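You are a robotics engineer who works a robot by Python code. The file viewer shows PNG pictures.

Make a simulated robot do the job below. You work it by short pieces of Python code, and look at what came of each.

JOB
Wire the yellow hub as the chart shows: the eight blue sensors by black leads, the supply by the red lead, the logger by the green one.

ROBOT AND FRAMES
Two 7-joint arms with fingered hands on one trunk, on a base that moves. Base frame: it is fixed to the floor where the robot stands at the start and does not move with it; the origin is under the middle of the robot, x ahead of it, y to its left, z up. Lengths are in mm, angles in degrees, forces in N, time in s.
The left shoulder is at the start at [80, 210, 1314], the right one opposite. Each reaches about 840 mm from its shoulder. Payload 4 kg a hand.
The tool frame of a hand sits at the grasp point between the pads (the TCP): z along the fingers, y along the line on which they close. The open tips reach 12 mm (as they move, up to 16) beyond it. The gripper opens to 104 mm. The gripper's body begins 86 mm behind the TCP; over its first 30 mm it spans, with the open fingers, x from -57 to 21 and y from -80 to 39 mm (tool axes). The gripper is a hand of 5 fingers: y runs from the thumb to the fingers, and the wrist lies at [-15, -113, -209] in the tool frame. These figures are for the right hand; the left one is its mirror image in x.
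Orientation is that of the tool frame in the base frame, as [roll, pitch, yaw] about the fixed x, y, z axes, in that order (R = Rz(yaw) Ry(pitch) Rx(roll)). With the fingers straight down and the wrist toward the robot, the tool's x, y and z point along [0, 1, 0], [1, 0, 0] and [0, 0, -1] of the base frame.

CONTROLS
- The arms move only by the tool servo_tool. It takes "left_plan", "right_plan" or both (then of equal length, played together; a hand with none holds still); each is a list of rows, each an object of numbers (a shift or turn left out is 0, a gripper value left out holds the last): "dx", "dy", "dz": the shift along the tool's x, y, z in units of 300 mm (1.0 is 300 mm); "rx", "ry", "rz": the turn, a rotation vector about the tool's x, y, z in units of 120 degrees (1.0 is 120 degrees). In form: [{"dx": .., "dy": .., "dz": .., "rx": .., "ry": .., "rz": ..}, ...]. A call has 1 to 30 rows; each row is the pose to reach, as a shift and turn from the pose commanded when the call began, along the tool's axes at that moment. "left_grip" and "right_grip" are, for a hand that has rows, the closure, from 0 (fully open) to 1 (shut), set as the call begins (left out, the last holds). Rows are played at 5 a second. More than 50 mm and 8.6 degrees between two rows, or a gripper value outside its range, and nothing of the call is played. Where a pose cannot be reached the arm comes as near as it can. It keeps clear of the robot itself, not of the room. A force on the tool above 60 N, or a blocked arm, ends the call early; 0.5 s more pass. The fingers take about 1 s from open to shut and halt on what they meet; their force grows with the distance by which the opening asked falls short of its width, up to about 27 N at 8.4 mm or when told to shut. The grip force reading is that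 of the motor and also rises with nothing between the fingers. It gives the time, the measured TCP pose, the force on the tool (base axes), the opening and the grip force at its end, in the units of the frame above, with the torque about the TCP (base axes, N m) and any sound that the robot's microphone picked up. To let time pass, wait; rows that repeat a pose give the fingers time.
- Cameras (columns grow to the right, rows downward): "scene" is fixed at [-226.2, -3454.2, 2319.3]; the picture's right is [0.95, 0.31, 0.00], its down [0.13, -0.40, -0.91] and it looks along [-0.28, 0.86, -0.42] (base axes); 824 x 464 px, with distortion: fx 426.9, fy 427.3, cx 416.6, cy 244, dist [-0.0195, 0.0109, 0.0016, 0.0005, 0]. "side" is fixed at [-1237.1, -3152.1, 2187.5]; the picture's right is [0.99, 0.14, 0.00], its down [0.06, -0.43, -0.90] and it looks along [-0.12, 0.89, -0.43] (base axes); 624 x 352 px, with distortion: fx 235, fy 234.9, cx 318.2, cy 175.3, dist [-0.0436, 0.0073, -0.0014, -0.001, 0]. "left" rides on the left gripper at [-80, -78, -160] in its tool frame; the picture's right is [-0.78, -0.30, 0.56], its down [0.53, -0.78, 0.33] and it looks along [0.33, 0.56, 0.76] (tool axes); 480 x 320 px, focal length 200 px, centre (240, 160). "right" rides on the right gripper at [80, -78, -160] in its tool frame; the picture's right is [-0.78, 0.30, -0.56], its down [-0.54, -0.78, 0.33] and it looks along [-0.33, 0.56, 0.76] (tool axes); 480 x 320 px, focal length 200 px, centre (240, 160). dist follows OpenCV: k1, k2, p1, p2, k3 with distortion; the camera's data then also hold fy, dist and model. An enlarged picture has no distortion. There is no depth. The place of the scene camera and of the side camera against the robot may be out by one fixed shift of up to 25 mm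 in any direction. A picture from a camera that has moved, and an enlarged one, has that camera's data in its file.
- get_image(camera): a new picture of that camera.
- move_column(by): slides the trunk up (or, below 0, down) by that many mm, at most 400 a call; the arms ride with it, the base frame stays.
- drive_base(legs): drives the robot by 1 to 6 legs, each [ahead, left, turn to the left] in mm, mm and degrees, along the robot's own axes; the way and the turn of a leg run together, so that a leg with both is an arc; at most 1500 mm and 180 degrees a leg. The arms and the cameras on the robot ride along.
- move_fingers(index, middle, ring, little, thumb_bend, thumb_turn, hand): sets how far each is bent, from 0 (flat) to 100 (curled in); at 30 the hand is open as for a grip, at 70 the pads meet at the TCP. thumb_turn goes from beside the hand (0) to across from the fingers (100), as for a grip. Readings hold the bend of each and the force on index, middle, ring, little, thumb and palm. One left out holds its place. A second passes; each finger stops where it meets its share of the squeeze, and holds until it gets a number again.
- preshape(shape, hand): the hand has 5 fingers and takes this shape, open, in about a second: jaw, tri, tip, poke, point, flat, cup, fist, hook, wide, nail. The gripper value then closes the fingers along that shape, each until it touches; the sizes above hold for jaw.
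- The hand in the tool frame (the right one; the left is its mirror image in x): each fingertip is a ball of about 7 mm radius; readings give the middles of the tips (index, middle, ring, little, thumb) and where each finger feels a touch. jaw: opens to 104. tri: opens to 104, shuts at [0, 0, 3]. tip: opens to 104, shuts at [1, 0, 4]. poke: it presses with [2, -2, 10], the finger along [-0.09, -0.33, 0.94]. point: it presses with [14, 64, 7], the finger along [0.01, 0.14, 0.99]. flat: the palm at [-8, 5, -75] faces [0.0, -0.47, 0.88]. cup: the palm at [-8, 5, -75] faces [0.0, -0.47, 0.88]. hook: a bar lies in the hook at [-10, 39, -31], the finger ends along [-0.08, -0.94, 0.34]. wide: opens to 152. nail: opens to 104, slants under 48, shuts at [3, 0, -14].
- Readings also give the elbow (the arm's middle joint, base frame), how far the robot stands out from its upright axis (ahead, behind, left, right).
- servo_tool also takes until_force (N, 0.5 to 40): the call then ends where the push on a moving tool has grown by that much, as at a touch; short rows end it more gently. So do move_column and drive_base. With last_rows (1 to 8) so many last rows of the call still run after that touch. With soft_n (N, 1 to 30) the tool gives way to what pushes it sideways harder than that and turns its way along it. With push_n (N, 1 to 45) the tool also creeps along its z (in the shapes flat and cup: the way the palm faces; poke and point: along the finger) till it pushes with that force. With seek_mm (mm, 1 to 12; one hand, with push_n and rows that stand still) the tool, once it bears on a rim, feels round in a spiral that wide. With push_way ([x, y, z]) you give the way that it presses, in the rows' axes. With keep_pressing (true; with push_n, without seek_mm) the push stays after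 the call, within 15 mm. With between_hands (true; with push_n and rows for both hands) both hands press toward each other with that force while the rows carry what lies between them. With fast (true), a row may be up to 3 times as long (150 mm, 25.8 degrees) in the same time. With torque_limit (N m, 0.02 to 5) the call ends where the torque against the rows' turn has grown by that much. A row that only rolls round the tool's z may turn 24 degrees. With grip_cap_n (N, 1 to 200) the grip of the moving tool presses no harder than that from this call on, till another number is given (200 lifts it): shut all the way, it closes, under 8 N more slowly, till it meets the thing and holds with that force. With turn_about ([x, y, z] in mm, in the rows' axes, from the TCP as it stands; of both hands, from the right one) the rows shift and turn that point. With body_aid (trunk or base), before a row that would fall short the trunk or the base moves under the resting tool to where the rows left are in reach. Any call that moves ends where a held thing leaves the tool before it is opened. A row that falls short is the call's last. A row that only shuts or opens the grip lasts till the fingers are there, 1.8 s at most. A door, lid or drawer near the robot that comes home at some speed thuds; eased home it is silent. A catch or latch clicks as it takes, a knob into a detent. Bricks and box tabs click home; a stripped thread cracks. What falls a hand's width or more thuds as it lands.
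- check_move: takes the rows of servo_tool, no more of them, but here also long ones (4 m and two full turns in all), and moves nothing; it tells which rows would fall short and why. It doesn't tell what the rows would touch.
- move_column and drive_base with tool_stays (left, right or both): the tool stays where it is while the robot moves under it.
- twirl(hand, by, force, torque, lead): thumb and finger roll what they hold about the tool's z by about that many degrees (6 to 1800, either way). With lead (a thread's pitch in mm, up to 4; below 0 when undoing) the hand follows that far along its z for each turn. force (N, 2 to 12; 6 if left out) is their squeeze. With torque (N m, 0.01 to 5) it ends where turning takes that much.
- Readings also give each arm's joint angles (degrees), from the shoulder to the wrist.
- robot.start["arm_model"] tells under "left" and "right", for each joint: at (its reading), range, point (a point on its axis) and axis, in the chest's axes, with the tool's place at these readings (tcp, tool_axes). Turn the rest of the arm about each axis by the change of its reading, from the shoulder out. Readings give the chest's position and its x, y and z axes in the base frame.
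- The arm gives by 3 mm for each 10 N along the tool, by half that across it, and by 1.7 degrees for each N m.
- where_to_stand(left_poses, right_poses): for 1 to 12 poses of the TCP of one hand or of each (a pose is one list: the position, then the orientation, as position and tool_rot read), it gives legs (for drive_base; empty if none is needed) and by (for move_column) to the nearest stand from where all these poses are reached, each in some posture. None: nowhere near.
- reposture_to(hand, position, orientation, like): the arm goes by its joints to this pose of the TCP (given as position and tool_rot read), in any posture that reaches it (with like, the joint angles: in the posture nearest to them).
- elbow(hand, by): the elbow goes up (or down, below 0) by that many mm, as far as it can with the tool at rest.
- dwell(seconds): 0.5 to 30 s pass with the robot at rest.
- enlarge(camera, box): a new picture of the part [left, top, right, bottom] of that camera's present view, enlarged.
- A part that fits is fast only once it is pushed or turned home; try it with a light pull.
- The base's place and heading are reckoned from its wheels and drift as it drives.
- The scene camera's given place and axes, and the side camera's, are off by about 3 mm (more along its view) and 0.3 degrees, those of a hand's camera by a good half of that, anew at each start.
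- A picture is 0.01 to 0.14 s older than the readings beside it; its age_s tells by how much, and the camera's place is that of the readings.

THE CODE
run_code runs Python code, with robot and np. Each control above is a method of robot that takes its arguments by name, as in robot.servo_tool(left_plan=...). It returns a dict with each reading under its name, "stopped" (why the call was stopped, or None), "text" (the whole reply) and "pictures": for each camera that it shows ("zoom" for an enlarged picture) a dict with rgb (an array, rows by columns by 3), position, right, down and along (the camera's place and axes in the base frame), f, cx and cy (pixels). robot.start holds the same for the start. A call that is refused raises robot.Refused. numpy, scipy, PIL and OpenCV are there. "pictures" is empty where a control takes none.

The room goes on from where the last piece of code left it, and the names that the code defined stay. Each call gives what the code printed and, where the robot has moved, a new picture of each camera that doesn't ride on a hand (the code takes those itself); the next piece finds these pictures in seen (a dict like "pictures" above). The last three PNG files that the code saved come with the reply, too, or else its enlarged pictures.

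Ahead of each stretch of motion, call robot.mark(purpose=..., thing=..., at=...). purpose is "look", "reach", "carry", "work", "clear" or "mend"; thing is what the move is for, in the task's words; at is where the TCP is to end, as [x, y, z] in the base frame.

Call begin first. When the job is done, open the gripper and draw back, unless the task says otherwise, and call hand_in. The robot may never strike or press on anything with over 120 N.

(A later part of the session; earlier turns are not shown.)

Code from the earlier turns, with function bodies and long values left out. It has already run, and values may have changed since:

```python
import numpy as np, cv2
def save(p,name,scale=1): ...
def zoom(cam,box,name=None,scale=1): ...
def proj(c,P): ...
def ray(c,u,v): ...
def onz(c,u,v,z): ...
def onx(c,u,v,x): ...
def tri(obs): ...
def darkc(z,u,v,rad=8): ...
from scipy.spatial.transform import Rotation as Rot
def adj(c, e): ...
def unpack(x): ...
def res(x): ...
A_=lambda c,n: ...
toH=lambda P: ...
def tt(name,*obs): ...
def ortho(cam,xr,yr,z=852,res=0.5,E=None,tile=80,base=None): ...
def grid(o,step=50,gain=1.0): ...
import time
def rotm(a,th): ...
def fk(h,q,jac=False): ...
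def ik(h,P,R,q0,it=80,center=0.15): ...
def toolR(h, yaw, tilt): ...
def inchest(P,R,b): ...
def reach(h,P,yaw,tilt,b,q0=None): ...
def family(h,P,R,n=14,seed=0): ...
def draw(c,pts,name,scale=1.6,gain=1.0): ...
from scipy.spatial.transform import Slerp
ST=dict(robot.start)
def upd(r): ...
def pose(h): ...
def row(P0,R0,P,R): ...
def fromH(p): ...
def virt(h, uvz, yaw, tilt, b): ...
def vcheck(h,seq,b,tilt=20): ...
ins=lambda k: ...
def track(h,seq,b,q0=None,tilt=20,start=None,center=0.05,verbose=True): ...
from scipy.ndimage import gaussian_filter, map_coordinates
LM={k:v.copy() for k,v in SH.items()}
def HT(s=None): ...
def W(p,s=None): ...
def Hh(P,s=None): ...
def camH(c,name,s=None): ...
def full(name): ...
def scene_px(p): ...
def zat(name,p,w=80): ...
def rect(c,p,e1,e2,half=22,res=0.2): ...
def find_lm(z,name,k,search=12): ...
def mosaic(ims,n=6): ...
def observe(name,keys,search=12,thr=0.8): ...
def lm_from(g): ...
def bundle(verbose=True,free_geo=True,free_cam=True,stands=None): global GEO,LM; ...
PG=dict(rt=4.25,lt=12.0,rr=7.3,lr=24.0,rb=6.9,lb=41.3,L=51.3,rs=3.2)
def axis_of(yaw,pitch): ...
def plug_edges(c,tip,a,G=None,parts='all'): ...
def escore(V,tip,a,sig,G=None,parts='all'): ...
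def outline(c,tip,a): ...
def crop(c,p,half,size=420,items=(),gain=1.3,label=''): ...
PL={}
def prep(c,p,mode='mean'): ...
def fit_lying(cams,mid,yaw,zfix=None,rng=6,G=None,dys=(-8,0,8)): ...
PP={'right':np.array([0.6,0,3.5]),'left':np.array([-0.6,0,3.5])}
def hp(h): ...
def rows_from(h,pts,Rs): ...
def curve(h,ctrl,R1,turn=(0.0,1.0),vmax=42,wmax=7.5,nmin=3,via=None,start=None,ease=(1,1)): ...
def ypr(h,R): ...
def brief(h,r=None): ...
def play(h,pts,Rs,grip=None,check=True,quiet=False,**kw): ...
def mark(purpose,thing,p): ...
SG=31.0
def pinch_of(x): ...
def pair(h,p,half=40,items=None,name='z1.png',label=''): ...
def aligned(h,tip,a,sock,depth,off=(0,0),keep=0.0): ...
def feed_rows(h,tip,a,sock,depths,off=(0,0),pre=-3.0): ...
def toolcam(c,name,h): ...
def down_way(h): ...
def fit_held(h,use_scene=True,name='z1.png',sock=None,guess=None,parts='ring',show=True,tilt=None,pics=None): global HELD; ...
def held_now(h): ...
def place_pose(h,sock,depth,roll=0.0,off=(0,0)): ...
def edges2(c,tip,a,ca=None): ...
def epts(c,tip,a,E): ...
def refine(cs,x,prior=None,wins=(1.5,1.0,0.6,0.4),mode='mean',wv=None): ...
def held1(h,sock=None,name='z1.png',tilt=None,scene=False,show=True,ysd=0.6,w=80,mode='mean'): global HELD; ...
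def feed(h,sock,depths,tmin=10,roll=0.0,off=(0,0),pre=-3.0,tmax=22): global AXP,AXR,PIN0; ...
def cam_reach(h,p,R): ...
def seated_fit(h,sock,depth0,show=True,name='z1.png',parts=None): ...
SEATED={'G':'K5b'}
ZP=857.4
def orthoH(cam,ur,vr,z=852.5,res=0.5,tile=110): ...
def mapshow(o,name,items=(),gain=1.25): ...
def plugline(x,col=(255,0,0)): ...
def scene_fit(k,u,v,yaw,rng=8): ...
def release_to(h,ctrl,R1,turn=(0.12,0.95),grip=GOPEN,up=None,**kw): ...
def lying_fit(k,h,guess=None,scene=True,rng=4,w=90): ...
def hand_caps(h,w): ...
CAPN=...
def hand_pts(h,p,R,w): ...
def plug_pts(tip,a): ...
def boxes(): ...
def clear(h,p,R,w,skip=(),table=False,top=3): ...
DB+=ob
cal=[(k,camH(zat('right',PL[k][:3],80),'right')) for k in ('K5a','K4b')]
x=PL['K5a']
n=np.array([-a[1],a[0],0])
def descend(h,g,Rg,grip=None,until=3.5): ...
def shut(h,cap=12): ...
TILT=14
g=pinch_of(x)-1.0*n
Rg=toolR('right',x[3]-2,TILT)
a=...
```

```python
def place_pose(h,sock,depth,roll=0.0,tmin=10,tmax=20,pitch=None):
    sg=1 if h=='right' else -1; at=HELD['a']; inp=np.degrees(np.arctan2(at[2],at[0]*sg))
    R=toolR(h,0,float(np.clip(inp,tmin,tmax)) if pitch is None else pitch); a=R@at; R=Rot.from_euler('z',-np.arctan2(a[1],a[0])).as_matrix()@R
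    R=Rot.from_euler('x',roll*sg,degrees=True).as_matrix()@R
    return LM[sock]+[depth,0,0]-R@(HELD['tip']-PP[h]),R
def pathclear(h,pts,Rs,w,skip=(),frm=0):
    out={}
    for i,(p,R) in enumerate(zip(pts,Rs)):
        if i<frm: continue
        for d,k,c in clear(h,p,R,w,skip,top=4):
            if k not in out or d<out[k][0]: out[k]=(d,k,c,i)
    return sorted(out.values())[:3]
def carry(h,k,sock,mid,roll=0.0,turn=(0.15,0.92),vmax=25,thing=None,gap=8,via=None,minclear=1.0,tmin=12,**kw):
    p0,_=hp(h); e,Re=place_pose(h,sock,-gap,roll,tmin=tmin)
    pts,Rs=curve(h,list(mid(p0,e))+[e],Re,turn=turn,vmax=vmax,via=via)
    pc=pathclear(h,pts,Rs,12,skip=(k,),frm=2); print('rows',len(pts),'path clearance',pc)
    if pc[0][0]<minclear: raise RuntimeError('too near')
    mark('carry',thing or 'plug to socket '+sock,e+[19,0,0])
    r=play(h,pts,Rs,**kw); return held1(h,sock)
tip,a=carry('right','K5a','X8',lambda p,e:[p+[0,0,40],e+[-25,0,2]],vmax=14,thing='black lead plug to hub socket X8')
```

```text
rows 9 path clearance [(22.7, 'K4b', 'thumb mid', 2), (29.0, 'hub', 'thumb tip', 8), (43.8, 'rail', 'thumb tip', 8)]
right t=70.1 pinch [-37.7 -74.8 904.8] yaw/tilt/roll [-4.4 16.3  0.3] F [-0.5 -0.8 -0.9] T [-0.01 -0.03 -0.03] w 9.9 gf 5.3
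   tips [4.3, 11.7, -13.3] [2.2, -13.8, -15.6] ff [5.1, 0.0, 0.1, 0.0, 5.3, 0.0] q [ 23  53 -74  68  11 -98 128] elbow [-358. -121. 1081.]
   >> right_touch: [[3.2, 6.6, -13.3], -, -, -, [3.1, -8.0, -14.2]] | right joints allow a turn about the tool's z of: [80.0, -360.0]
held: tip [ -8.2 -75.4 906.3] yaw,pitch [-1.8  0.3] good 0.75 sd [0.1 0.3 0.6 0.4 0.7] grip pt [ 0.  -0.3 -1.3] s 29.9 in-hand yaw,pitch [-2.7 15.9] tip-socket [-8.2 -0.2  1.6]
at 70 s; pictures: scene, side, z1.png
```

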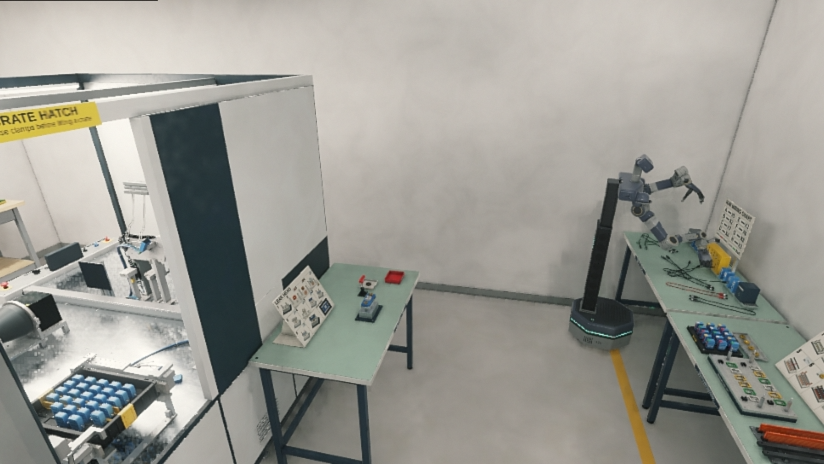

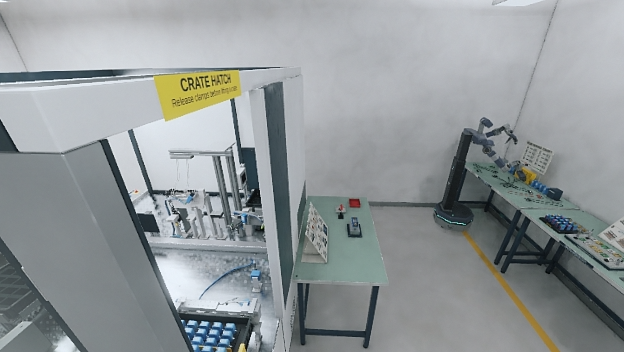

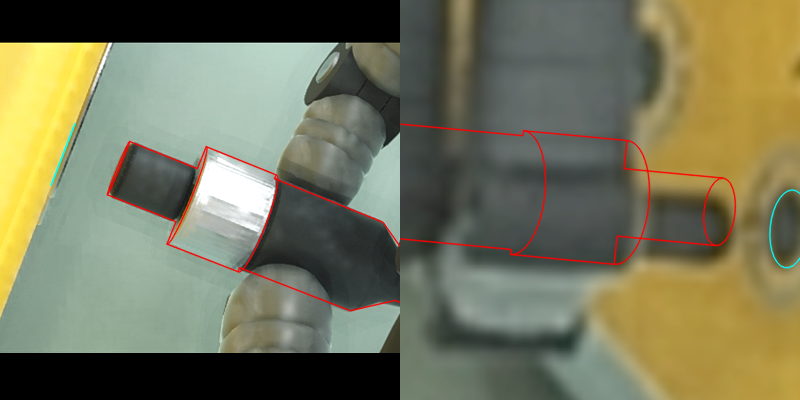

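```python
def pin_score(V,tip,a,sig=0.5):
    c=V['c']; E=edges2(c,tip,a); E=E[(E[:,4]==3)|((E[:,4]==0)&(E[:,0]<8.5))]; q,nq=epts(c,tip,a,E); sp=max(0.8,sig*V['ppm'])
    if sig not in V['cache']: V['cache'][sig]=gaussian_filter(V['g'],0.6)
    g=V['cache'][sig]; s=map_coordinates(g,(q+nq*sp)[:,::-1].T,order=1,mode='nearest')-map_coordinates(g,(q-nq*sp)[:,::-1].T,order=1,mode='nearest')
    return np.tanh(s/0.5).mean()
def held2(h,sock=None,name='z1.png',tilt=None,show=True,mode='mean',scene=True,w=80):
    p,R=hp(h); tl=np.radians(TILT if tilt is None else tilt); sgn=1 if h=='right' else -1; a0=R@np.array([np.cos(tl)*sgn,0,np.sin(tl)])
    yw,pt=np.degrees(np.arctan2(a0[1],a0[0])),np.degrees(np.arcsin(a0[2])); m0=p+a0*(SG-15)
    cS=camH(zat('scene',m0,136),'scene'); c=camH(zat(h,m0,w),h); V=prep(c,m0,mode); VS=prep(cS,m0,'max')
    tips=np.array(ST[h+'_fingertips']); ym=0.3*((tips[0,1]+tips[4,1])/2)+0.7*PP[h][1]
    def gp(x):
        a=axis_of(x[3],x[4]); q=R.T@(x[:3]-p)+PP[h]; at=R.T@a; s=-(q[0]-PP[h][0])/at[0]; return q+s*at,at
    def prior(x):
        g,at=gp(x); return np.array([(g[1]-ym)/0.9]*2+[(g[2]-PP[h][2]-0.3)/1.5]*2+[np.degrees(at[1])/6])
    def cs_(x,sig): a=axis_of(x[3],x[4]); return -escore(V,x[:3]+15*a,a,sig,None,'all')
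    mk=lambda ds,dp,dy,dz: np.r_[p+R@np.array([0,0,dz])+axis_of(yw+dy,pt+dp)*(SG-15+ds),yw+dy,pt+dp]
    cand=sorted([mk(ds,dp,dy,0) for ds in np.arange(-8,8.1,2) for dp in (-24,-16,-8,0,8,16,24) for dy in (-8,-4,0,4,8)],key=lambda x:cs_(x,1.0))
    fits=[refine([c],x,prior,mode=mode) for x in cand[:3]]; x,good,sd,M=max(fits,key=lambda f:f[1])
    a=axis_of(x[3],x[4]); tip=x[:3]+15*a; d=tip-c['position']; d/=np.linalg.norm(d); note=''
    if scene:
        ds=np.arange(-4.5,4.51,0.25); sc=np.array([pin_score(VS,tip+e*d,a) for e in ds]); j=sc.argmax(); note='scene: %+.1f along the ray (score %.2f)'%(ds[j],sc[j])
        if sc[j]>0.3 and 0<j<len(ds)-1:
            t1=tip+ds[j]*d*0.85
            def prior2(x): a=axis_of(x[3],x[4]); return np.r_[prior(x),[((x[:3]+15*a-t1)@d)/0.5]*12]
            x,good,sd,M=refine([c],np.r_[t1-15*a,x[3:]],prior2,wins=(0.6,0.4),mode=mode); a=axis_of(x[3],x[4]); tip=x[:3]+15*a
        else: note+=' unused'
    g,at=gp(x); tt=R.T@(tip-p)+PP[h]
    global HELD; HELD=dict(tip=tt,a=at,good=good)
    print('held: tip',tip.round(1),'yaw,pitch',x[3:].round(1),'good %.2f'%good,'grip pt',(g-PP[h]).round(1)[1:],'s %.1f'%np.linalg.norm(tt-g),'in-hand yaw,pitch',np.degrees([np.arcsin(at[1]),np.arcsin(at[2])]).round(1),note,'' if sock is None else 'tip-socket %s'%(tip-LM[sock]).round(1))
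    if show:
        th=np.linspace(0,2*np.pi,30); ex=[] if sock is None else [(LM[sock]+np.c_[0*th,4.8*np.cos(th),4.8*np.sin(th)],(0,255,255))]
        save(mosaic([crop(c_,tip-a*10,30,330,outline(c_,tip,a)+ex) for c_ in (c,cS)],2),name)
    return tip,a
held1=held2
t=time.time(); tip,a=held2('right','X8'); print(time.time()-t)
```

```text
held: tip [ -8.4 -76.1 904.6] yaw,pitch [-1.   1.4] good 0.64 grip pt [0.7 1. ] s 29.1 in-hand yaw,pitch [-3.4 14.8] scene: +2.0 along the ray (score 0.76) tip-socket [-8.4 -0.9 -0.1]
2.061469316482544
at 70 s; pictures: z1.png
```

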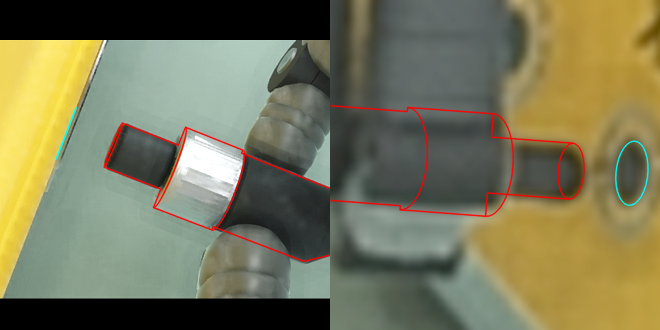

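```python
def enter(h,sock,roll=0.0,thing=None,off=(0,0),tmin=10):
    pts,Rs=feed(h,sock,[-1,0.7,2.2,3.5,4.7,5.8],roll=roll,off=off,pre=-2.5,tmin=tmin)
    print('clearance at home',clear(h,AXP+[13,0,0],AXR,10,skip=(CUR,)))
    mark('work',thing or 'plug into socket '+sock,AXP+[11,0,0])
    r=play(h,pts,Rs,until_force=4.5); d=hp(h)[0]-AXP; print('depth %.1f'%d[0],'off axis',d[1:].round(1)); return d[0]
def press(h,fmax=20,extra=0,ff=(0.08,0.1)):
    p0,R0=hp(h); d=p0-AXP; O,Rh=HT(); F=np.array(ST[h+'_ft_force'])@Rh; f0=max(0,-F[0])
    tot=(11-d[0])+0.5*(fmax-f0)+2.5+extra; ss=[0,0]+list(np.arange(1.8,tot+1.7,1.8)); sg=1 if h=='right' else -1
    lat=np.clip(-0.6*d[1:]+0.3*np.clip(F[1:],-3,3),-1.5,1.5); free=max(0,6.5-d[0])
    pts=[p0+np.r_[s,lat*min(1,(i+1)/3)+np.array([ff[0]*sg,ff[1]])*min(fmax-f0,max(0,s-free)/0.6)] for i,s in enumerate(ss)]
    r=play(h,pts,[R0]*len(pts),grip=1.0,grip_cap_n=200,until_force=fmax-f0)
    d=hp(h)[0]-AXP; print('depth %.1f'%d[0],'off axis',d[1:].round(1)); return 'snap' in r['text'] or 'click' in r['text']
def pull(h,f=3.0):
    p0,R0=hp(h); O,Rh=HT(); F=np.array(ST[h+'_ft_force'])@Rh; s=0.45*(f-F[0]); lat=0.35*np.clip(F[1:],-4,4)
    pts=[p0+np.r_[-s*a,lat*a] for a in (0.5,1,1,1)]
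    r=play(h,pts,[R0]*4,quiet=True); Fm=np.array(r[h+'_mean force'])@Rh; d=hp(h)[0]-AXP
    print('pull: mean force',Fm.round(1),'moved',(hp(h)[0]-p0).round(1),'depth %.1f'%d[0],[l for l in r['text'].split('\n') if 'heard' in l or 'stopped' in l]); return Fm[0]
CUR='K5a'
d=enter('right','X8',thing='black lead plug into hub socket X8')
if d>2.5:
    ok=press('right')
    if ok: pull('right')
_=seated_fit('right','X8',11)
```

```text
clearance at home [(6.6, 'hub', 'thumb tip'), (20.8, 'chart', 'camera'), (33.4, 'rail', 'thumb tip')]
right t=72.5 pinch [-25.7 -75.3 904.2] yaw/tilt/roll [-3.7 15.3 -0.1] F [-3.7 -0.3 -0.9] T [-0.04 -0.08  0.01] w 9.8 gf 12.1
   tips [2.9, 11.9, -14.6] [1.8, -13.3, -16.6] ff [7.0, 0.1, 0.1, 0.1, 7.3, 0.0] q [ 21  55 -73  64  13 -96 126] elbow [-347. -115. 1086.]
   >> right_touch: [[2.4, 6.7, -14.1], -, -, -, [3.5, -8.1, -15.2]] | right joints allow a turn about the tool's z of: [80.0, -230.0]
depth 3.5 off axis [-0.9 -1.5]
right t=75.7 pinch [-14.3 -75.4 904.7] yaw/tilt/roll [-4.1 15.  -0. ] F [-7.1 -0.4 -0.6] T [-0.02 -0.16 -0.02] w 7.9 gf 27.6
   tips [4.1, 10.4, -14.2] [0.1, -11.9, -16.0] ff [25.0, 0.1, 0.1, 0.0, 24.7, 0.0] q [ 19  56 -71  60  13 -95 125] elbow [-334. -107. 1090.]
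   >> right_touch: [[2.9, 7.6, -13.7], -, -, -, [-0.1, -8.4, -15.7]] | right joints allow a turn about the tool's z of: [70.0, -220.0] | heard: snap | stopped in row 13 (right hand): the force on the tool changed by as much as was asked; the commanded pose now lies on the row's line, as far along as the tool got
depth 14.9 off axis [-1. -1.]
pull: mean force [ 2.8 -1.2 -1.1] moved [-1.6  1.5  1.7] depth 13.4 []
X8 seat: tip-socket [7. 0. 0.] yaw,pitch [0. 0.] good 0.00 sd [0.  1.3 1.3 8.  8. ]
at 77 s; pictures: scene, side, z1.png
```

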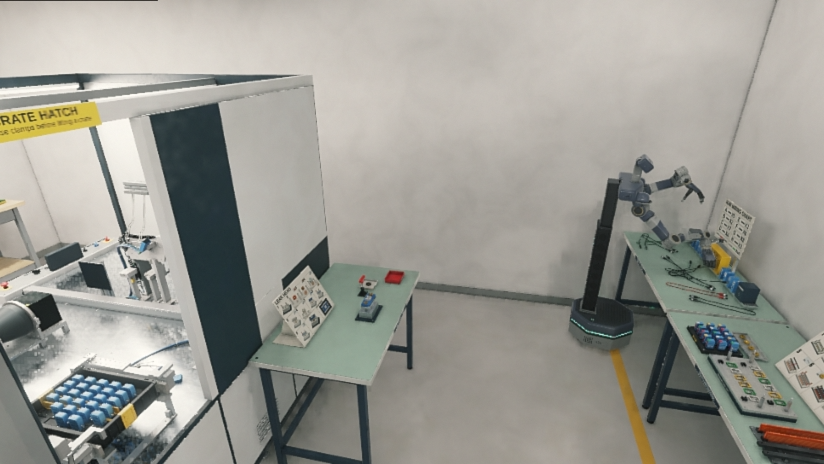

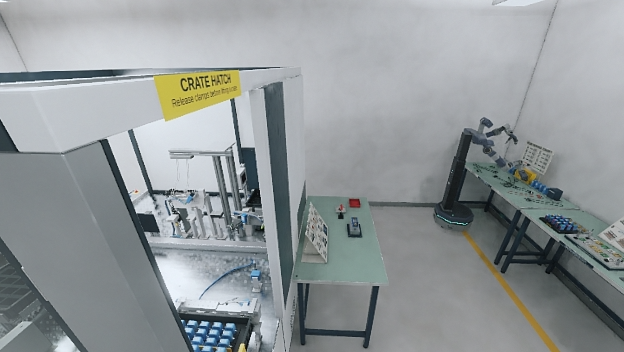

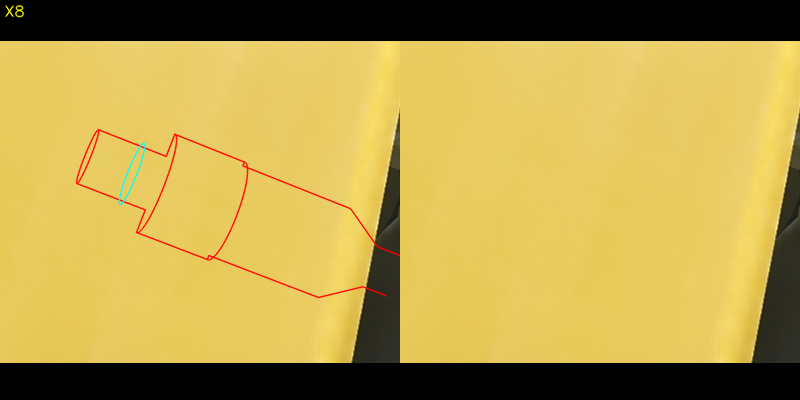

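```python
SEATED['X8']='K5a'
o=orthoH('scene',(-460,20),(-480,330),z=856,res=0.7); mapshow(o,'z1.png',[plugline(PL[k]) for k in PL if k not in SEATED.values()]);
o=orthoH('left',(-460,20),(-100,620),z=854,res=0.7); mapshow(o,'z2.png',[plugline(PL[k]) for k in PL if k not in SEATED.values()]);
```

```text
at 77 s; pictures: z1.png, z2.png
```

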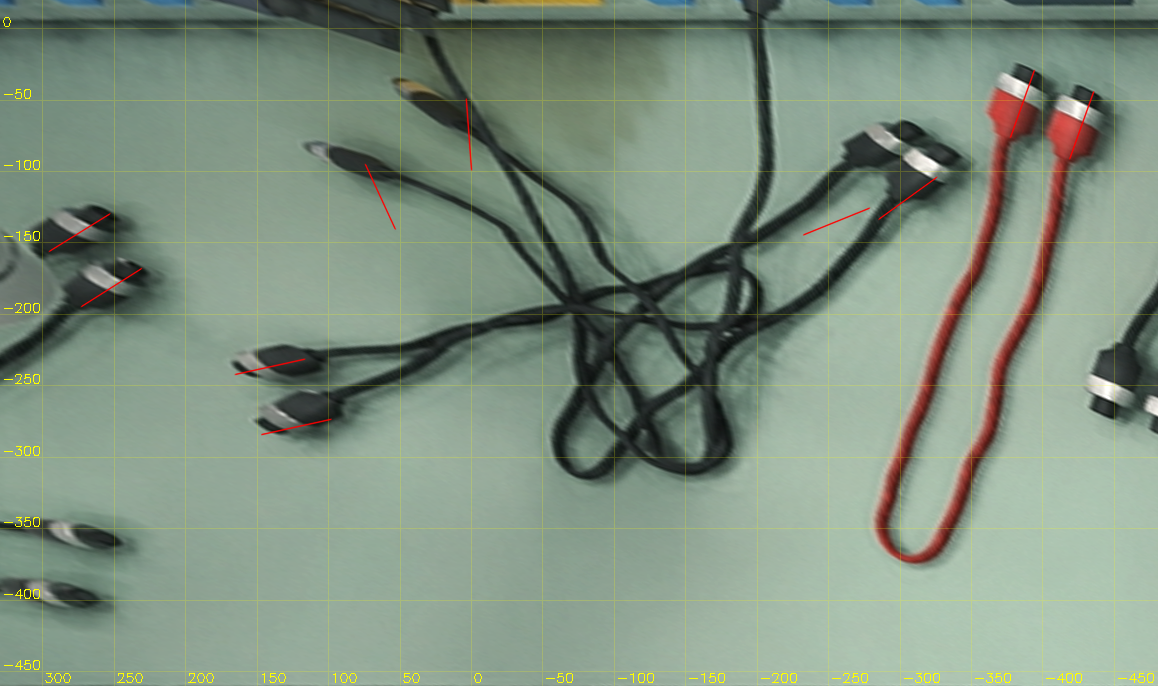

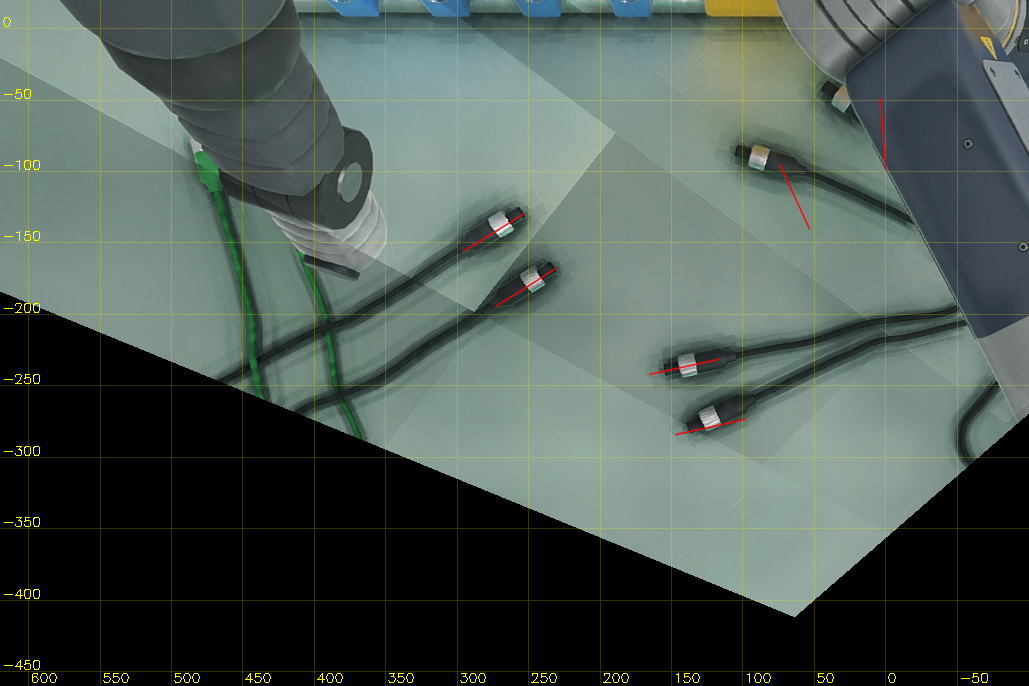

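```python
for k,g_ in dict(K4b=(-52,24,55),K4a=(-92,80,75),K3a=(-236,134,98),K3b=(-270,117,112)).items(): scene_fit(k,*g_,rng=6)
for k in ('K4a','K3a','K3b','K1a','K1b'): lying_fit(k,'left',w=80)
PL['K6a']=np.array([-85,-283,ZP,-55,0.]); PL['K6b']=np.array([-100,-315,ZP,-48,0.])
x=PL['K4b']; g=pinch_of(x)
for dy in (0,-5,-10):
    for tl in (14,): print(dy,tl,clear('right',g,toolR('right',x[3]+dy,tl),21,skip=('K4b',)))
for roll in (-18,-22,-26): 
    R=Rot.from_euler('x',roll,degrees=True).as_matrix()@toolR('right',-3,15); print('X7 roll',roll,clear('right',LM['X7']+[-17,0,0],R,21,skip=('K4b',)))
    P0,R0=pose('right'); print(robot.check_move(right_plan=rows_from('right',[g+[0,0,30],g,LM['X7']+[-17,0,0]],[toolR('right',x[3],14)]*2+[R]))['text'].split('\n')[0])
save(np.zeros((4,4,3),np.uint8),'z1.png')
```

```text
K4b [-56.9  19.3 857.4  68.6  -3.7] 0.21
K4a [-94.9  76.8 857.4  66.1  -2.7] 0.25
K3a [-234.7  130.2  857.4  105.1    2.3] 0.46
K3b [-269.7  115.2  857.4  116.2    0.9] 0.49
K4a two views [-93.5  81.  857.2  73.    1.8] 0.28 | hand camera [-93.7  80.9 857.6  73.5   3.6] good 0.94
K3a two views [-234.   130.4  857.1  101.9    1.4] 0.38 | hand camera [-233.9  130.3  857.4  101.6    3.6] good 0.99
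K3b two views [-269.   115.5  857.2  114.6    0.8] 0.42 | hand camera [-268.9  115.4  857.6  114.5    3.1] good 0.95
K1a two views [-141.7  275.8  857.1  -58.6   -0.5] 0.33 | hand camera [-141.8  275.5  857.4  -59.     1.3] good 0.93
K1b two views [-180.1  253.6  857.3  -57.9   -0.2] 0.33 | hand camera [-180.   253.5  857.4  -58.4    1.7] good 1.00
0 14 [(3.6, 'hub', 'index base'), (8.1, 'rail', 'index base'), (20.4, 'in X8', 'knuckles')]
-5 14 [(5.8, 'hub', 'index base'), (9.6, 'rail', 'index base'), (18.4, 'K4a', 'thumb mid')]
-10 14 [(8.3, 'hub', 'index base'), (11.4, 'rail', 'index base'), (15.7, 'K4a', 'thumb mid')]
X7 roll -18 [(0.1, 'in X8', 'index mid'), (7.1, 'hub', 'thumb tip'), (22.6, 'chart', 'camera')]
every row is in reach
X7 roll -22 [(2.6, 'in X8', 'index mid'), (3.5, 'hub', 'camera'), (22.6, 'chart', 'camera')]
every row is in reach
X7 roll -26 [(-6.6, 'hub', 'camera'), (5.1, 'in X8', 'index mid'), (20.7, 'rail', 'thumb mid')]
every row is in reach
at 77 s; pictures: scene, side
```

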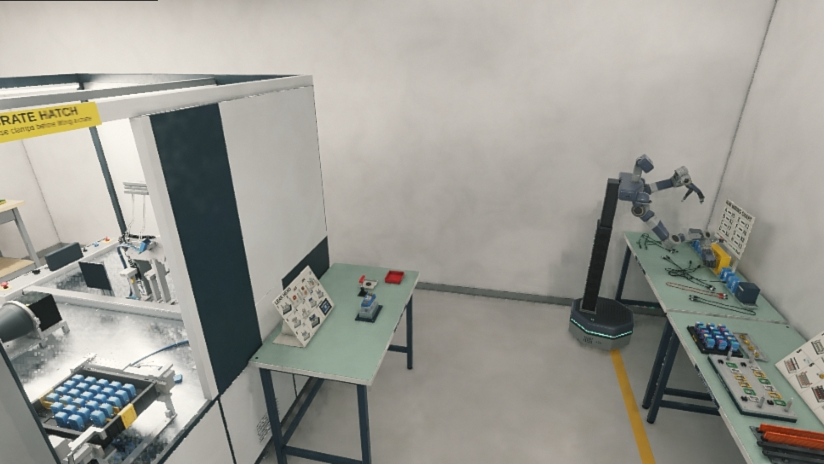

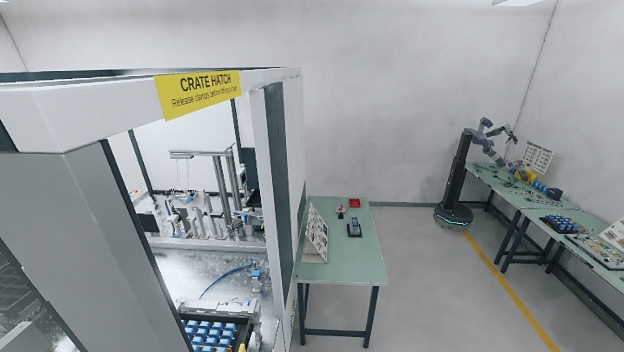

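```python
p,R=hp('right'); pc=p+R@(np.array([84,-85,-169])-PP['right'])
zs_=zat('scene',pc,100); zl=zat('left',pc,100)
cs_=toolcam(zs_,'scene','right'); cl_=toolcam(zl,'left','right') if zl is not None else None
C0=np.array([80,-78,-160.]); rt_=np.array([-0.78,0.30,-0.56]); dn_=np.array([-0.54,-0.78,0.33]); al_=np.array([-0.33,0.56,0.76])
def cbox(hw,hh,z0,z1):
    c=lambda a,b,z:C0+a*hw*rt_+b*hh*dn_+z*al_; o=[]
    for z in (z0,z1): o.append(([c(-1,-1,z),c(1,-1,z),c(1,1,z),c(-1,1,z),c(-1,-1,z)],(255,0,0) if z==z0 else (0,255,255)))
    for a in (-1,1):
        for b in (-1,1): o.append(([c(a,b,z0),c(a,b,z1)],(255,0,0)))
    return o
ims=[crop(c_,np.array([84,-85,-169]),45,450,it) for it in ((),cbox(12,12,-3,-22)) for c_ in (cs_,cl_) if c_ is not None]
save(mosaic(ims,2),'z1.png')
```

```text
at 77 s; pictures: z1.png
```

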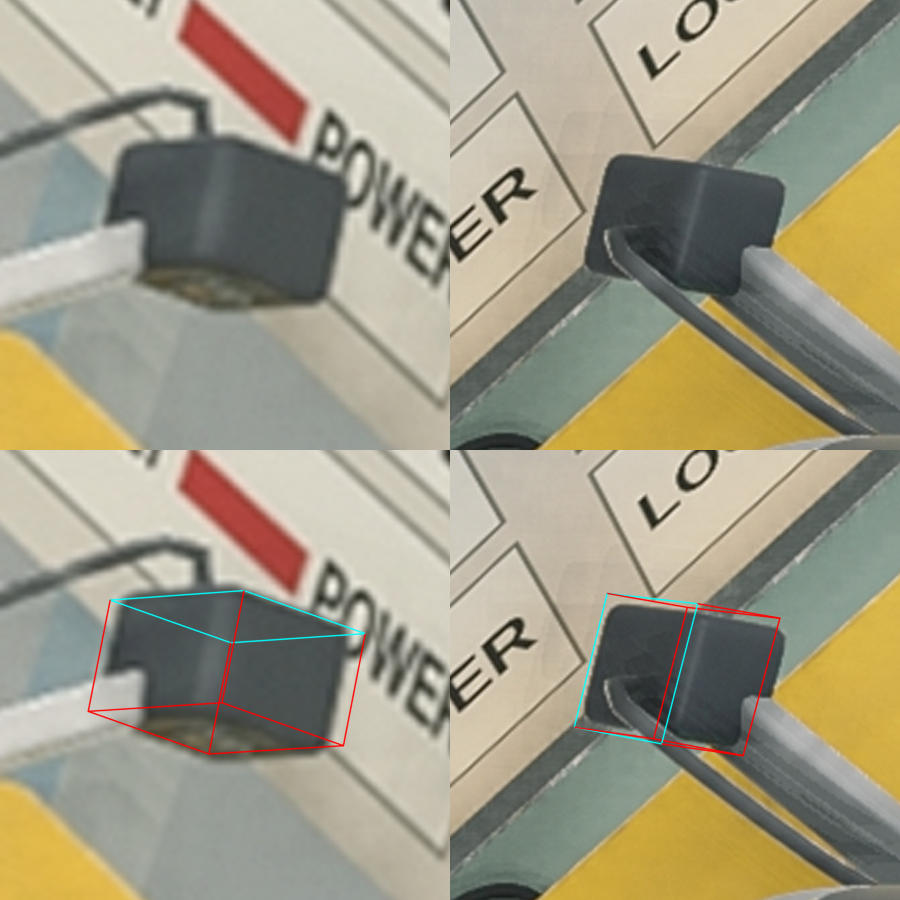

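```python
_hc=hand_caps
def hand_caps(h,w):
    C=_hc(h,w); s=np.array([1 if h=='right' else -1,1,1]); c=lambda a,b,z:(C0+a*10*rt_+b*10*dn_+z*al_)*s
    C=C[:15]+[(np.array([25,-90,-172.])*s,c(0,0,-12),5)]
    for a in (-1,1):
        for b in (-1,1): C.append((c(a,b,-2),c(a,b,-21),2))
    return C
CAPN=CAPN[:15]+['cam arm']+['camera']*4
for tl in (12,15,20):
  for roll in (-20,-22,-24): 
    R=Rot.from_euler('x',roll,degrees=True).as_matrix()@toolR('right',-2,tl); print('X7 tilt',tl,'roll',roll,clear('right',LM['X7']+[-17,0,0],R,20,skip=('K4b',)))
x=PL['K4b']; x[:]=[-54,22,ZP,60,0]; g=pinch_of(x); Rg=toolR('right',52,14); p0,_=hp('right')
pts,Rs=curve('right',[p0+[-10,0,45],p0+[-45,20,55],g+[-15,0,70],g+[-4,0,30]],Rg,turn=(0.2,0.95),vmax=25)
print(len(pts),pathclear('right',pts,Rs,21,skip=('in X8',)))
```

```text
X7 tilt 12 roll -20 [(1.5, 'in X8', 'index mid'), (6.1, 'hub', 'camera'), (17.4, 'chart', 'camera')]
X7 tilt 12 roll -22 [(1.3, 'hub', 'camera'), (2.7, 'in X8', 'index mid'), (17.4, 'chart', 'camera')]
X7 tilt 12 roll -24 [(-2.0, 'hub', 'camera'), (3.9, 'in X8', 'index mid'), (17.4, 'chart', 'camera')]
X7 tilt 15 roll -20 [(1.4, 'in X8', 'index mid'), (7.5, 'hub', 'thumb tip'), (24.7, 'rail', 'thumb mid')]
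X7 tilt 15 roll -22 [(2.7, 'in X8', 'index mid'), (3.5, 'hub', 'camera'), (23.5, 'rail', 'thumb mid')]
X7 tilt 15 roll -24 [(-1.4, 'hub', 'camera'), (3.9, 'in X8', 'index mid'), (22.4, 'rail', 'thumb mid')]
X7 tilt 20 roll -20 [(1.3, 'in X8', 'index mid'), (7.5, 'hub', 'thumb tip'), (24.6, 'rail', 'thumb mid')]
X7 tilt 20 roll -22 [(2.6, 'in X8', 'index mid'), (6.2, 'hub', 'camera'), (23.5, 'rail', 'thumb mid')]
X7 tilt 20 roll -24 [(1.2, 'hub', 'camera'), (3.8, 'in X8', 'index mid'), (22.4, 'rail', 'thumb mid')]
12 [(7.6, 'hub', 'thumb tip', 0), (18.5, 'K4b', 'index tip', 11), (25.0, 'chart', 'camera', 0)]
at 77 s; pictures: none, as the robot has not moved
```

```python
GOPEN=0.80
mark('reach','second black lead, first plug (for X7)',g)
r=release_to('right',[p0+[-10,0,45],p0+[-45,20,55],g+[-15,0,70],g+[-4,0,30]],Rg,turn=(0.2,0.95),vmax=25,grip=GOPEN)
im=lying_fit('K4b','right',rng=6)
c=camH(zat('scene',LM['X8'],136),'scene'); im2=crop(c,LM['X8']+[-15,0,0],38,330,outline(c,LM['X8']+[10.8,0,0],np.array([1.,0,0])))
save(np.hstack([cv2.resize(full('right')['rgb'],(495,330)),im,im2]),'z1.png')
x=PL['K4b']; g=pinch_of(x)
for dy in (0,-5): print(dy,clear('right',g,toolR('right',x[3]+dy,14),21,skip=('K4b',)))
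```

```text
right t=80.8 pinch [-62.4  16.4 886.8] yaw/tilt/roll [51.9 14.1  0. ] F [-0.5 -1.1 -0.3] T [-0.   -0.01  0.02] w 21.5 gf 0.1
   tips [2.5, 18.6, -14.3] [2.2, -19.2, -14.8] ff [0.0, 0.0, 0.0, 0.0, 0.0, 0.1] q [ 42  50 -93  90  14 -69  90] elbow [-415. -169. 1072.]
   >> right joints allow a turn about the tool's z of: [130.0, -360.0]
K4b two views [-54.7  22.1 857.2  54.1  -0.8] 0.28 | hand camera [-54.8  22.5 857.7  55.7   2.5] good 0.89
0 [(9.5, 'hub', 'index base'), (10.7, 'K4a', 'thumb mid'), (12.4, 'rail', 'index base')]
-5 [(9.0, 'K4a', 'thumb mid'), (12.6, 'hub', 'index base'), (14.9, 'rail', 'index base')]
at 81 s; pictures: scene, side, z1.png
```

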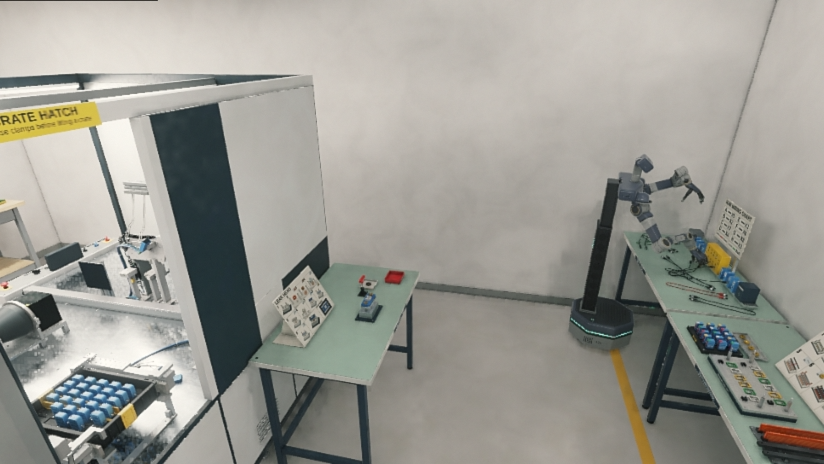

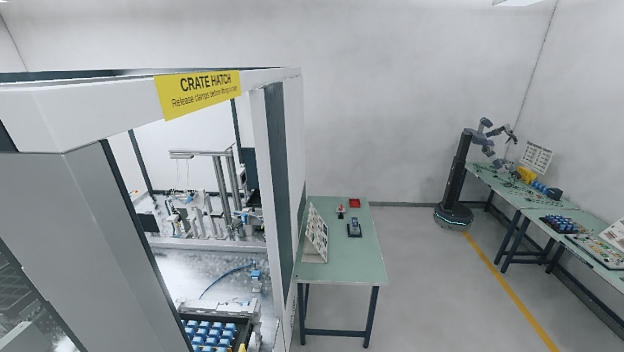

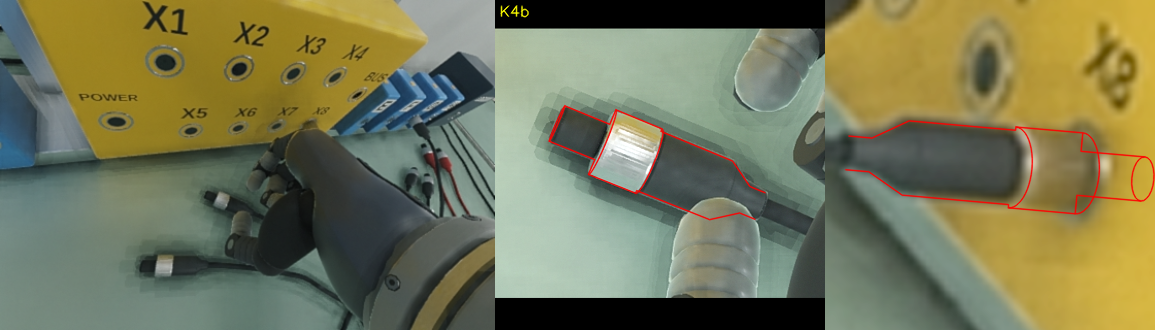

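```python
ob,ib=observe('right',['POWER','X1','X2','X3','X4','X5','X6','X7','BUS'],search=5,thr=0.8); DB+=ob; bundle()
lying_fit('K4b','right',rng=2)
TILT=15; CUR='K4b'
x=PL[CUR]; g=pinch_of(x); Rg=toolR('right',x[3],TILT)
r=descend('right',g,Rg)
if hp('right')[0][2]<859.8:
    shut('right'); tip,a=held2('right')
else: pair('right',g)
```

```text
right POWER 0.91 [ 0.2 -0.6] | right X1 0.9 [ 0.2 -0.2] | right X2 0.85 [-0. -0.] | right X3 0.9 [-0.2 -0. ] | right X4 0.88 [-0.4  0.2] | right X5 0.9 [-0.2 -0.6] | right X6 0.89 [-0.4 -0.4] | right X7 0.86 [-0.6 -0.2] | right BUS 0.85 [-0.8  0.2] | 
n 107 rms 0.09 max 0.42 D GEO [ 42.97 904.45 967.4  103.92 919.42 949.37 173.85  61.96 450.    23.09 949.91  -0.02] sd z 1.06
left [-0.04 -0.06 -0.01  0.93 -2.   -0.78] [0.06 0.05 0.06 0.86 0.81 0.84]
right [ 0.17  0.14 -0.07  0.69 -0.43  0.37] [0.06 0.04 0.05 0.55 0.55 0.92]
HUB [ 982.31 -189.36    5.09    0.  ] [0.5  0.52 0.07] last pic noise [(('right', 80.8), [0.01, 0.03, -0.03, 0.04, 0.07, -0.22])]
K4b two views [-55.   22.4 857.2  54.7   0.5] 0.28 | hand camera [-55.2  22.6 857.7  55.7   2.4] good 0.90
right t=83.5 pinch [-59.7  17.1 858. ] yaw/tilt/roll [55.4 15.1 -0. ] F [-0.3 -0.2  0.6] T [ 0.04 -0.01  0.02] w 21.6 gf 0.1
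   tips [2.5, 18.6, -14.3] [3.1, -17.9, -14.3] ff [0.0, 0.0, 0.0, 0.1, 1.1, 0.0] q [ 43  49 -95  85  14 -61  88] elbow [-425. -163. 1070.]
   >> right_touch: [-, -, -, -, [-1.3, -20.6, -7.1]] | right joints allow a turn about the tool's z of: [140.0, -170.0] | stopped in row 10 (right hand): the force on the tool changed by as much as was asked; the commanded pose now lies on the row's line, as far along as the tool got
right t=85.5 pinch [-59.5  18.  857.3] yaw/tilt/roll [55.5 15.1  0.1] F [0.6 0.7 4. ] T [-0.02  0.    0.02] w 11.0 gf 12.5
   tips [3.2, 10.9, -14.8] [3.5, -13.2, -15.4] ff [10.3, 0.0, 0.1, 0.0, 10.6, 0.0] q [ 43  48 -95  85  13 -61  88] elbow [-422. -164. 1067.]
   >> right_touch: [[2.6, 8.2, -13.7], -, -, -, [1.2, -8.8, -15.8]] | right joints allow a turn about the tool's z of: [140.0, -160.0]
held: tip [-42.6  42.9 858.6] yaw,pitch [57.5  0.7] good 0.80 grip pt [ 0.8 -1. ] s 30.5 in-hand yaw,pitch [-2.  14.4] scene: -1.8 along the ray (score 0.16) unused
at 85 s; pictures: scene, side, z1.png
```

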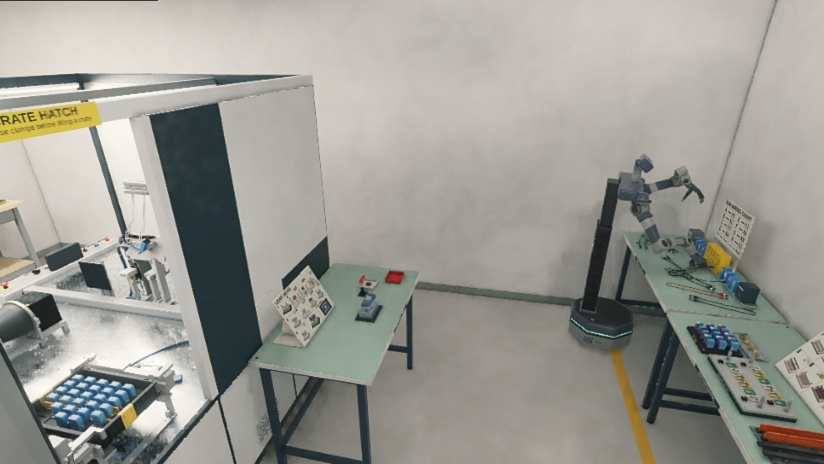

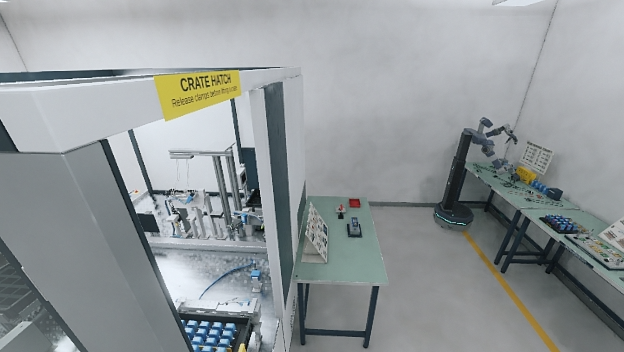

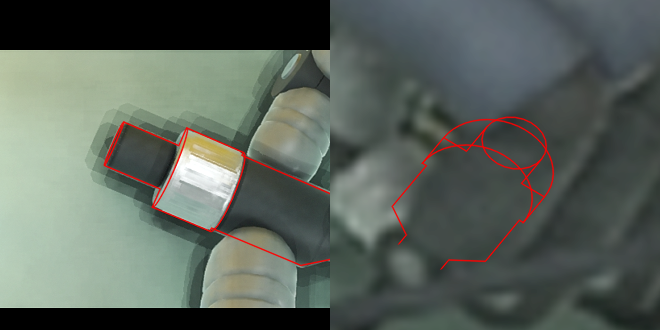

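```python
def plug_pts(tip,a,tail=False):
    s=np.arange(2,100 if tail else 50,2.); r=np.interp(s,[0,10.9,11,22.1,22.2,40,46,50,50.1],[4.2,4.2,7.65,7.65,7.05,7.05,3.4,3.2,2.1]); P=tip-s[:,None]*a
    if tail: P[:,2]-=np.clip(s-50,0,None)**2*0.002
    return P,r
def clear(h,p,R,w,skip=(),table=False,top=3):
    P,Rr,I=hand_pts(h,p,R,w); out=[]
    for k,b in boxes().items():
        if k=='table' and not table: continue
        b=np.array(b,float); d=np.linalg.norm(np.maximum(0,np.maximum(b[:,0]-P,P-b[:,1])),axis=1)-Rr; out.append((round(float(d.min()),1),k,CAPN[I[d.argmin()]]))
    it=[('in '+k,LM[k]+[11,0,0],np.array([1.,0,0]),True) for k in SEATED]+[(k,x[:3]+25*axis_of(x[3],0),axis_of(x[3],0),False) for k,x in PL.items() if k not in SEATED.values()]
    for k,tip,a,tl in it:
        if k in skip: continue
        Q,r=plug_pts(tip,a,tl); D=np.linalg.norm(P[:,None]-Q[None],axis=2)-Rr[:,None]-r[None]; i=np.unravel_index(D.argmin(),D.shape)[0]; out.append((round(float(D.min()),1),k,CAPN[I[i]]))
    return sorted(out)[:top]
tip,a=carry('right','K4b','X7',lambda p,e:[p+[-8,0,55],e+[-18,14,10]],roll=-20,vmax=14,tmin=17,thing='black lead plug to hub socket X7')
```

```text
rows 13 path clearance [(4.9, 'in X8', 'index mid', 12), (6.7, 'hub', 'camera', 12), (24.3, 'K4a', 'thumb mid', 2)]
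right t=88.4 pinch [-37.6 -33.2 900.3] yaw/tilt/roll [ 4.1 16.6 20.2] F [-0.1 -0.6 -0.5] T [-0.02  0.   -0.03] w 9.3 gf 5.2
   tips [3.6, 10.5, -13.4] [3.3, -13.4, -15.3] ff [5.1, 0.1, 0.0, 0.0, 5.1, 0.0] q [   8   50  -75   58   -5 -106  131] elbow [-333.  -59. 1071.]
   >> right_touch: [[2.5, 7.4, -14.0], -, -, -, [3.0, -8.0, -15.0]] | right joints allow a turn about the tool's z of: [60.0, -140.0]
held: tip [ -5.7 -31.2 899.8] yaw,pitch [4.5 1.3] good 0.45 grip pt [0.  1.3] s 31.5 in-hand yaw,pitch [-5.8 14.1] scene: +2.0 along the ray (score 0.75) tip-socket [-5.7  1.  -4.7]
at 88 s; pictures: scene, side, z1.png
```

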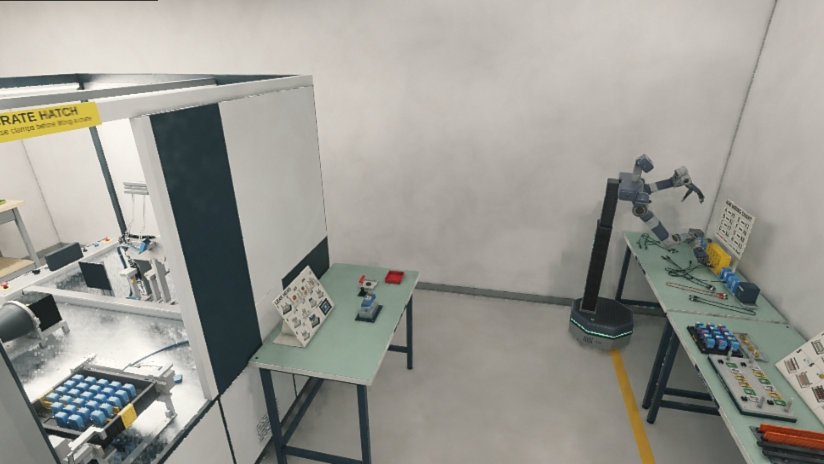

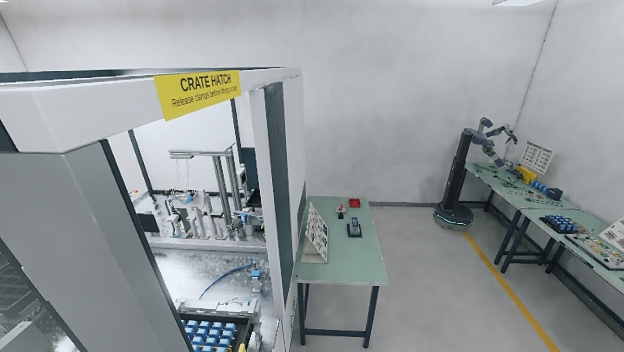

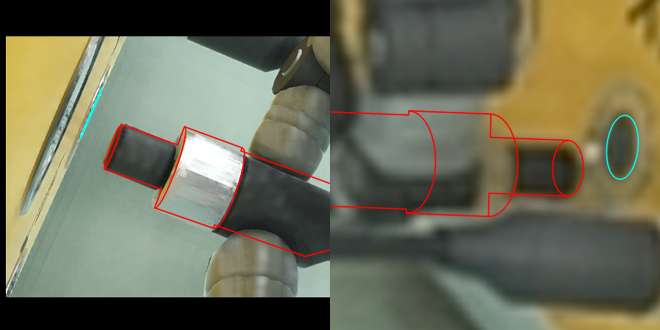

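```python
d=enter('right','X7',roll=-20,tmin=16,thing='black lead plug into hub socket X7')
if d>2.5:
    ok=press('right',fmax=19)
    if ok: pull('right')
def seatpic(socks,name='z1.png'):
    ims=[]
    for k in socks:
        c=camH(zat('scene',LM[k],136),'scene'); ims.append(crop(c,LM[k]+[-15,0,0],38,300,outline(c,LM[k]+[10.8,0,0],np.array([1.,0,0])),label=k))
    save(mosaic(ims,min(4,len(ims))),name)
seatpic(['X7'])
```

```text
clearance at home [(4.7, 'in X8', 'index mid'), (8.7, 'hub', 'thumb tip'), (26.3, 'chart', 'camera')]
right t=90.5 pinch [-30.4 -31.1 905.5] yaw/tilt/roll [ 0.4 17.  19.9] F [-0.8  0.3 -0.6] T [ 0.03 -0.05  0.02] w 9.4 gf 10.7
   tips [3.9, 11.5, -13.8] [3.3, -13.4, -15.3] ff [9.0, 0.1, 0.0, 0.0, 8.4, 0.0] q [   4   52  -72   53   -4 -106  133] elbow [-319.  -44. 1075.]
   >> right_touch: [[3.4, 6.7, -13.6], -, -, -, [2.7, -7.4, -14.0]] | right joints allow a turn about the tool's z of: [60.0, -140.0] | stopped in row 8 (right hand): the force on the tool changed by as much as was asked; the commanded pose now lies on the row's line, as far along as the tool got
depth 1.5 off axis [ 0.6 -0.2]
at 91 s; pictures: scene, side, z1.png
```

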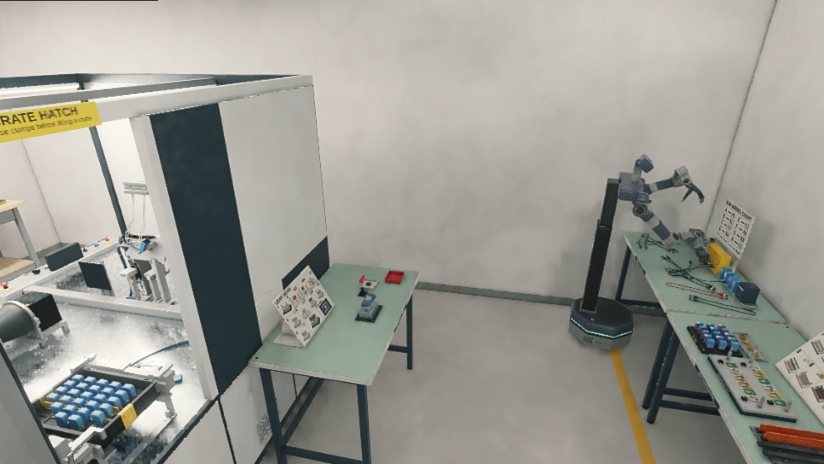

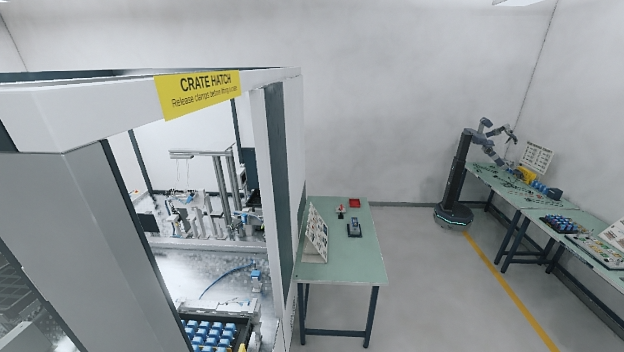

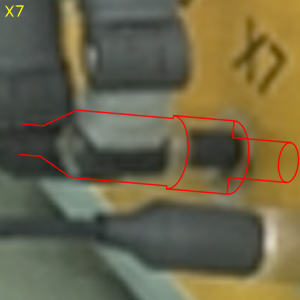

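```python
tipn,an=held_now('right'); print('by pose',tipn-LM['X7'],an)
c=camH(zat('scene',LM['X7'],136),'scene'); c2=camH(zat('right',LM['X7']+[-12,0,0],80),'right')
th=np.linspace(0,2*np.pi,30); ex=[(LM['X7']+np.c_[0*th,r_*np.cos(th),r_*np.sin(th)],(0,255,255)) for r_ in (4.8,10)]+[([LM['X7'],LM['X7']+[-30,0,0]],(255,255,0))]
save(np.hstack([crop(c,LM['X7']+[-6,0,0],20,450,ex),crop(c2,LM['X7']+[-12,0,0],35,450,ex+outline(c2,tipn,an))]),'z1.png')
```

```text
by pose [1.50613236 1.12393974 0.77927252] [0.99946044 0.01498939 0.0292258 ]
at 91 s; pictures: z1.png
```

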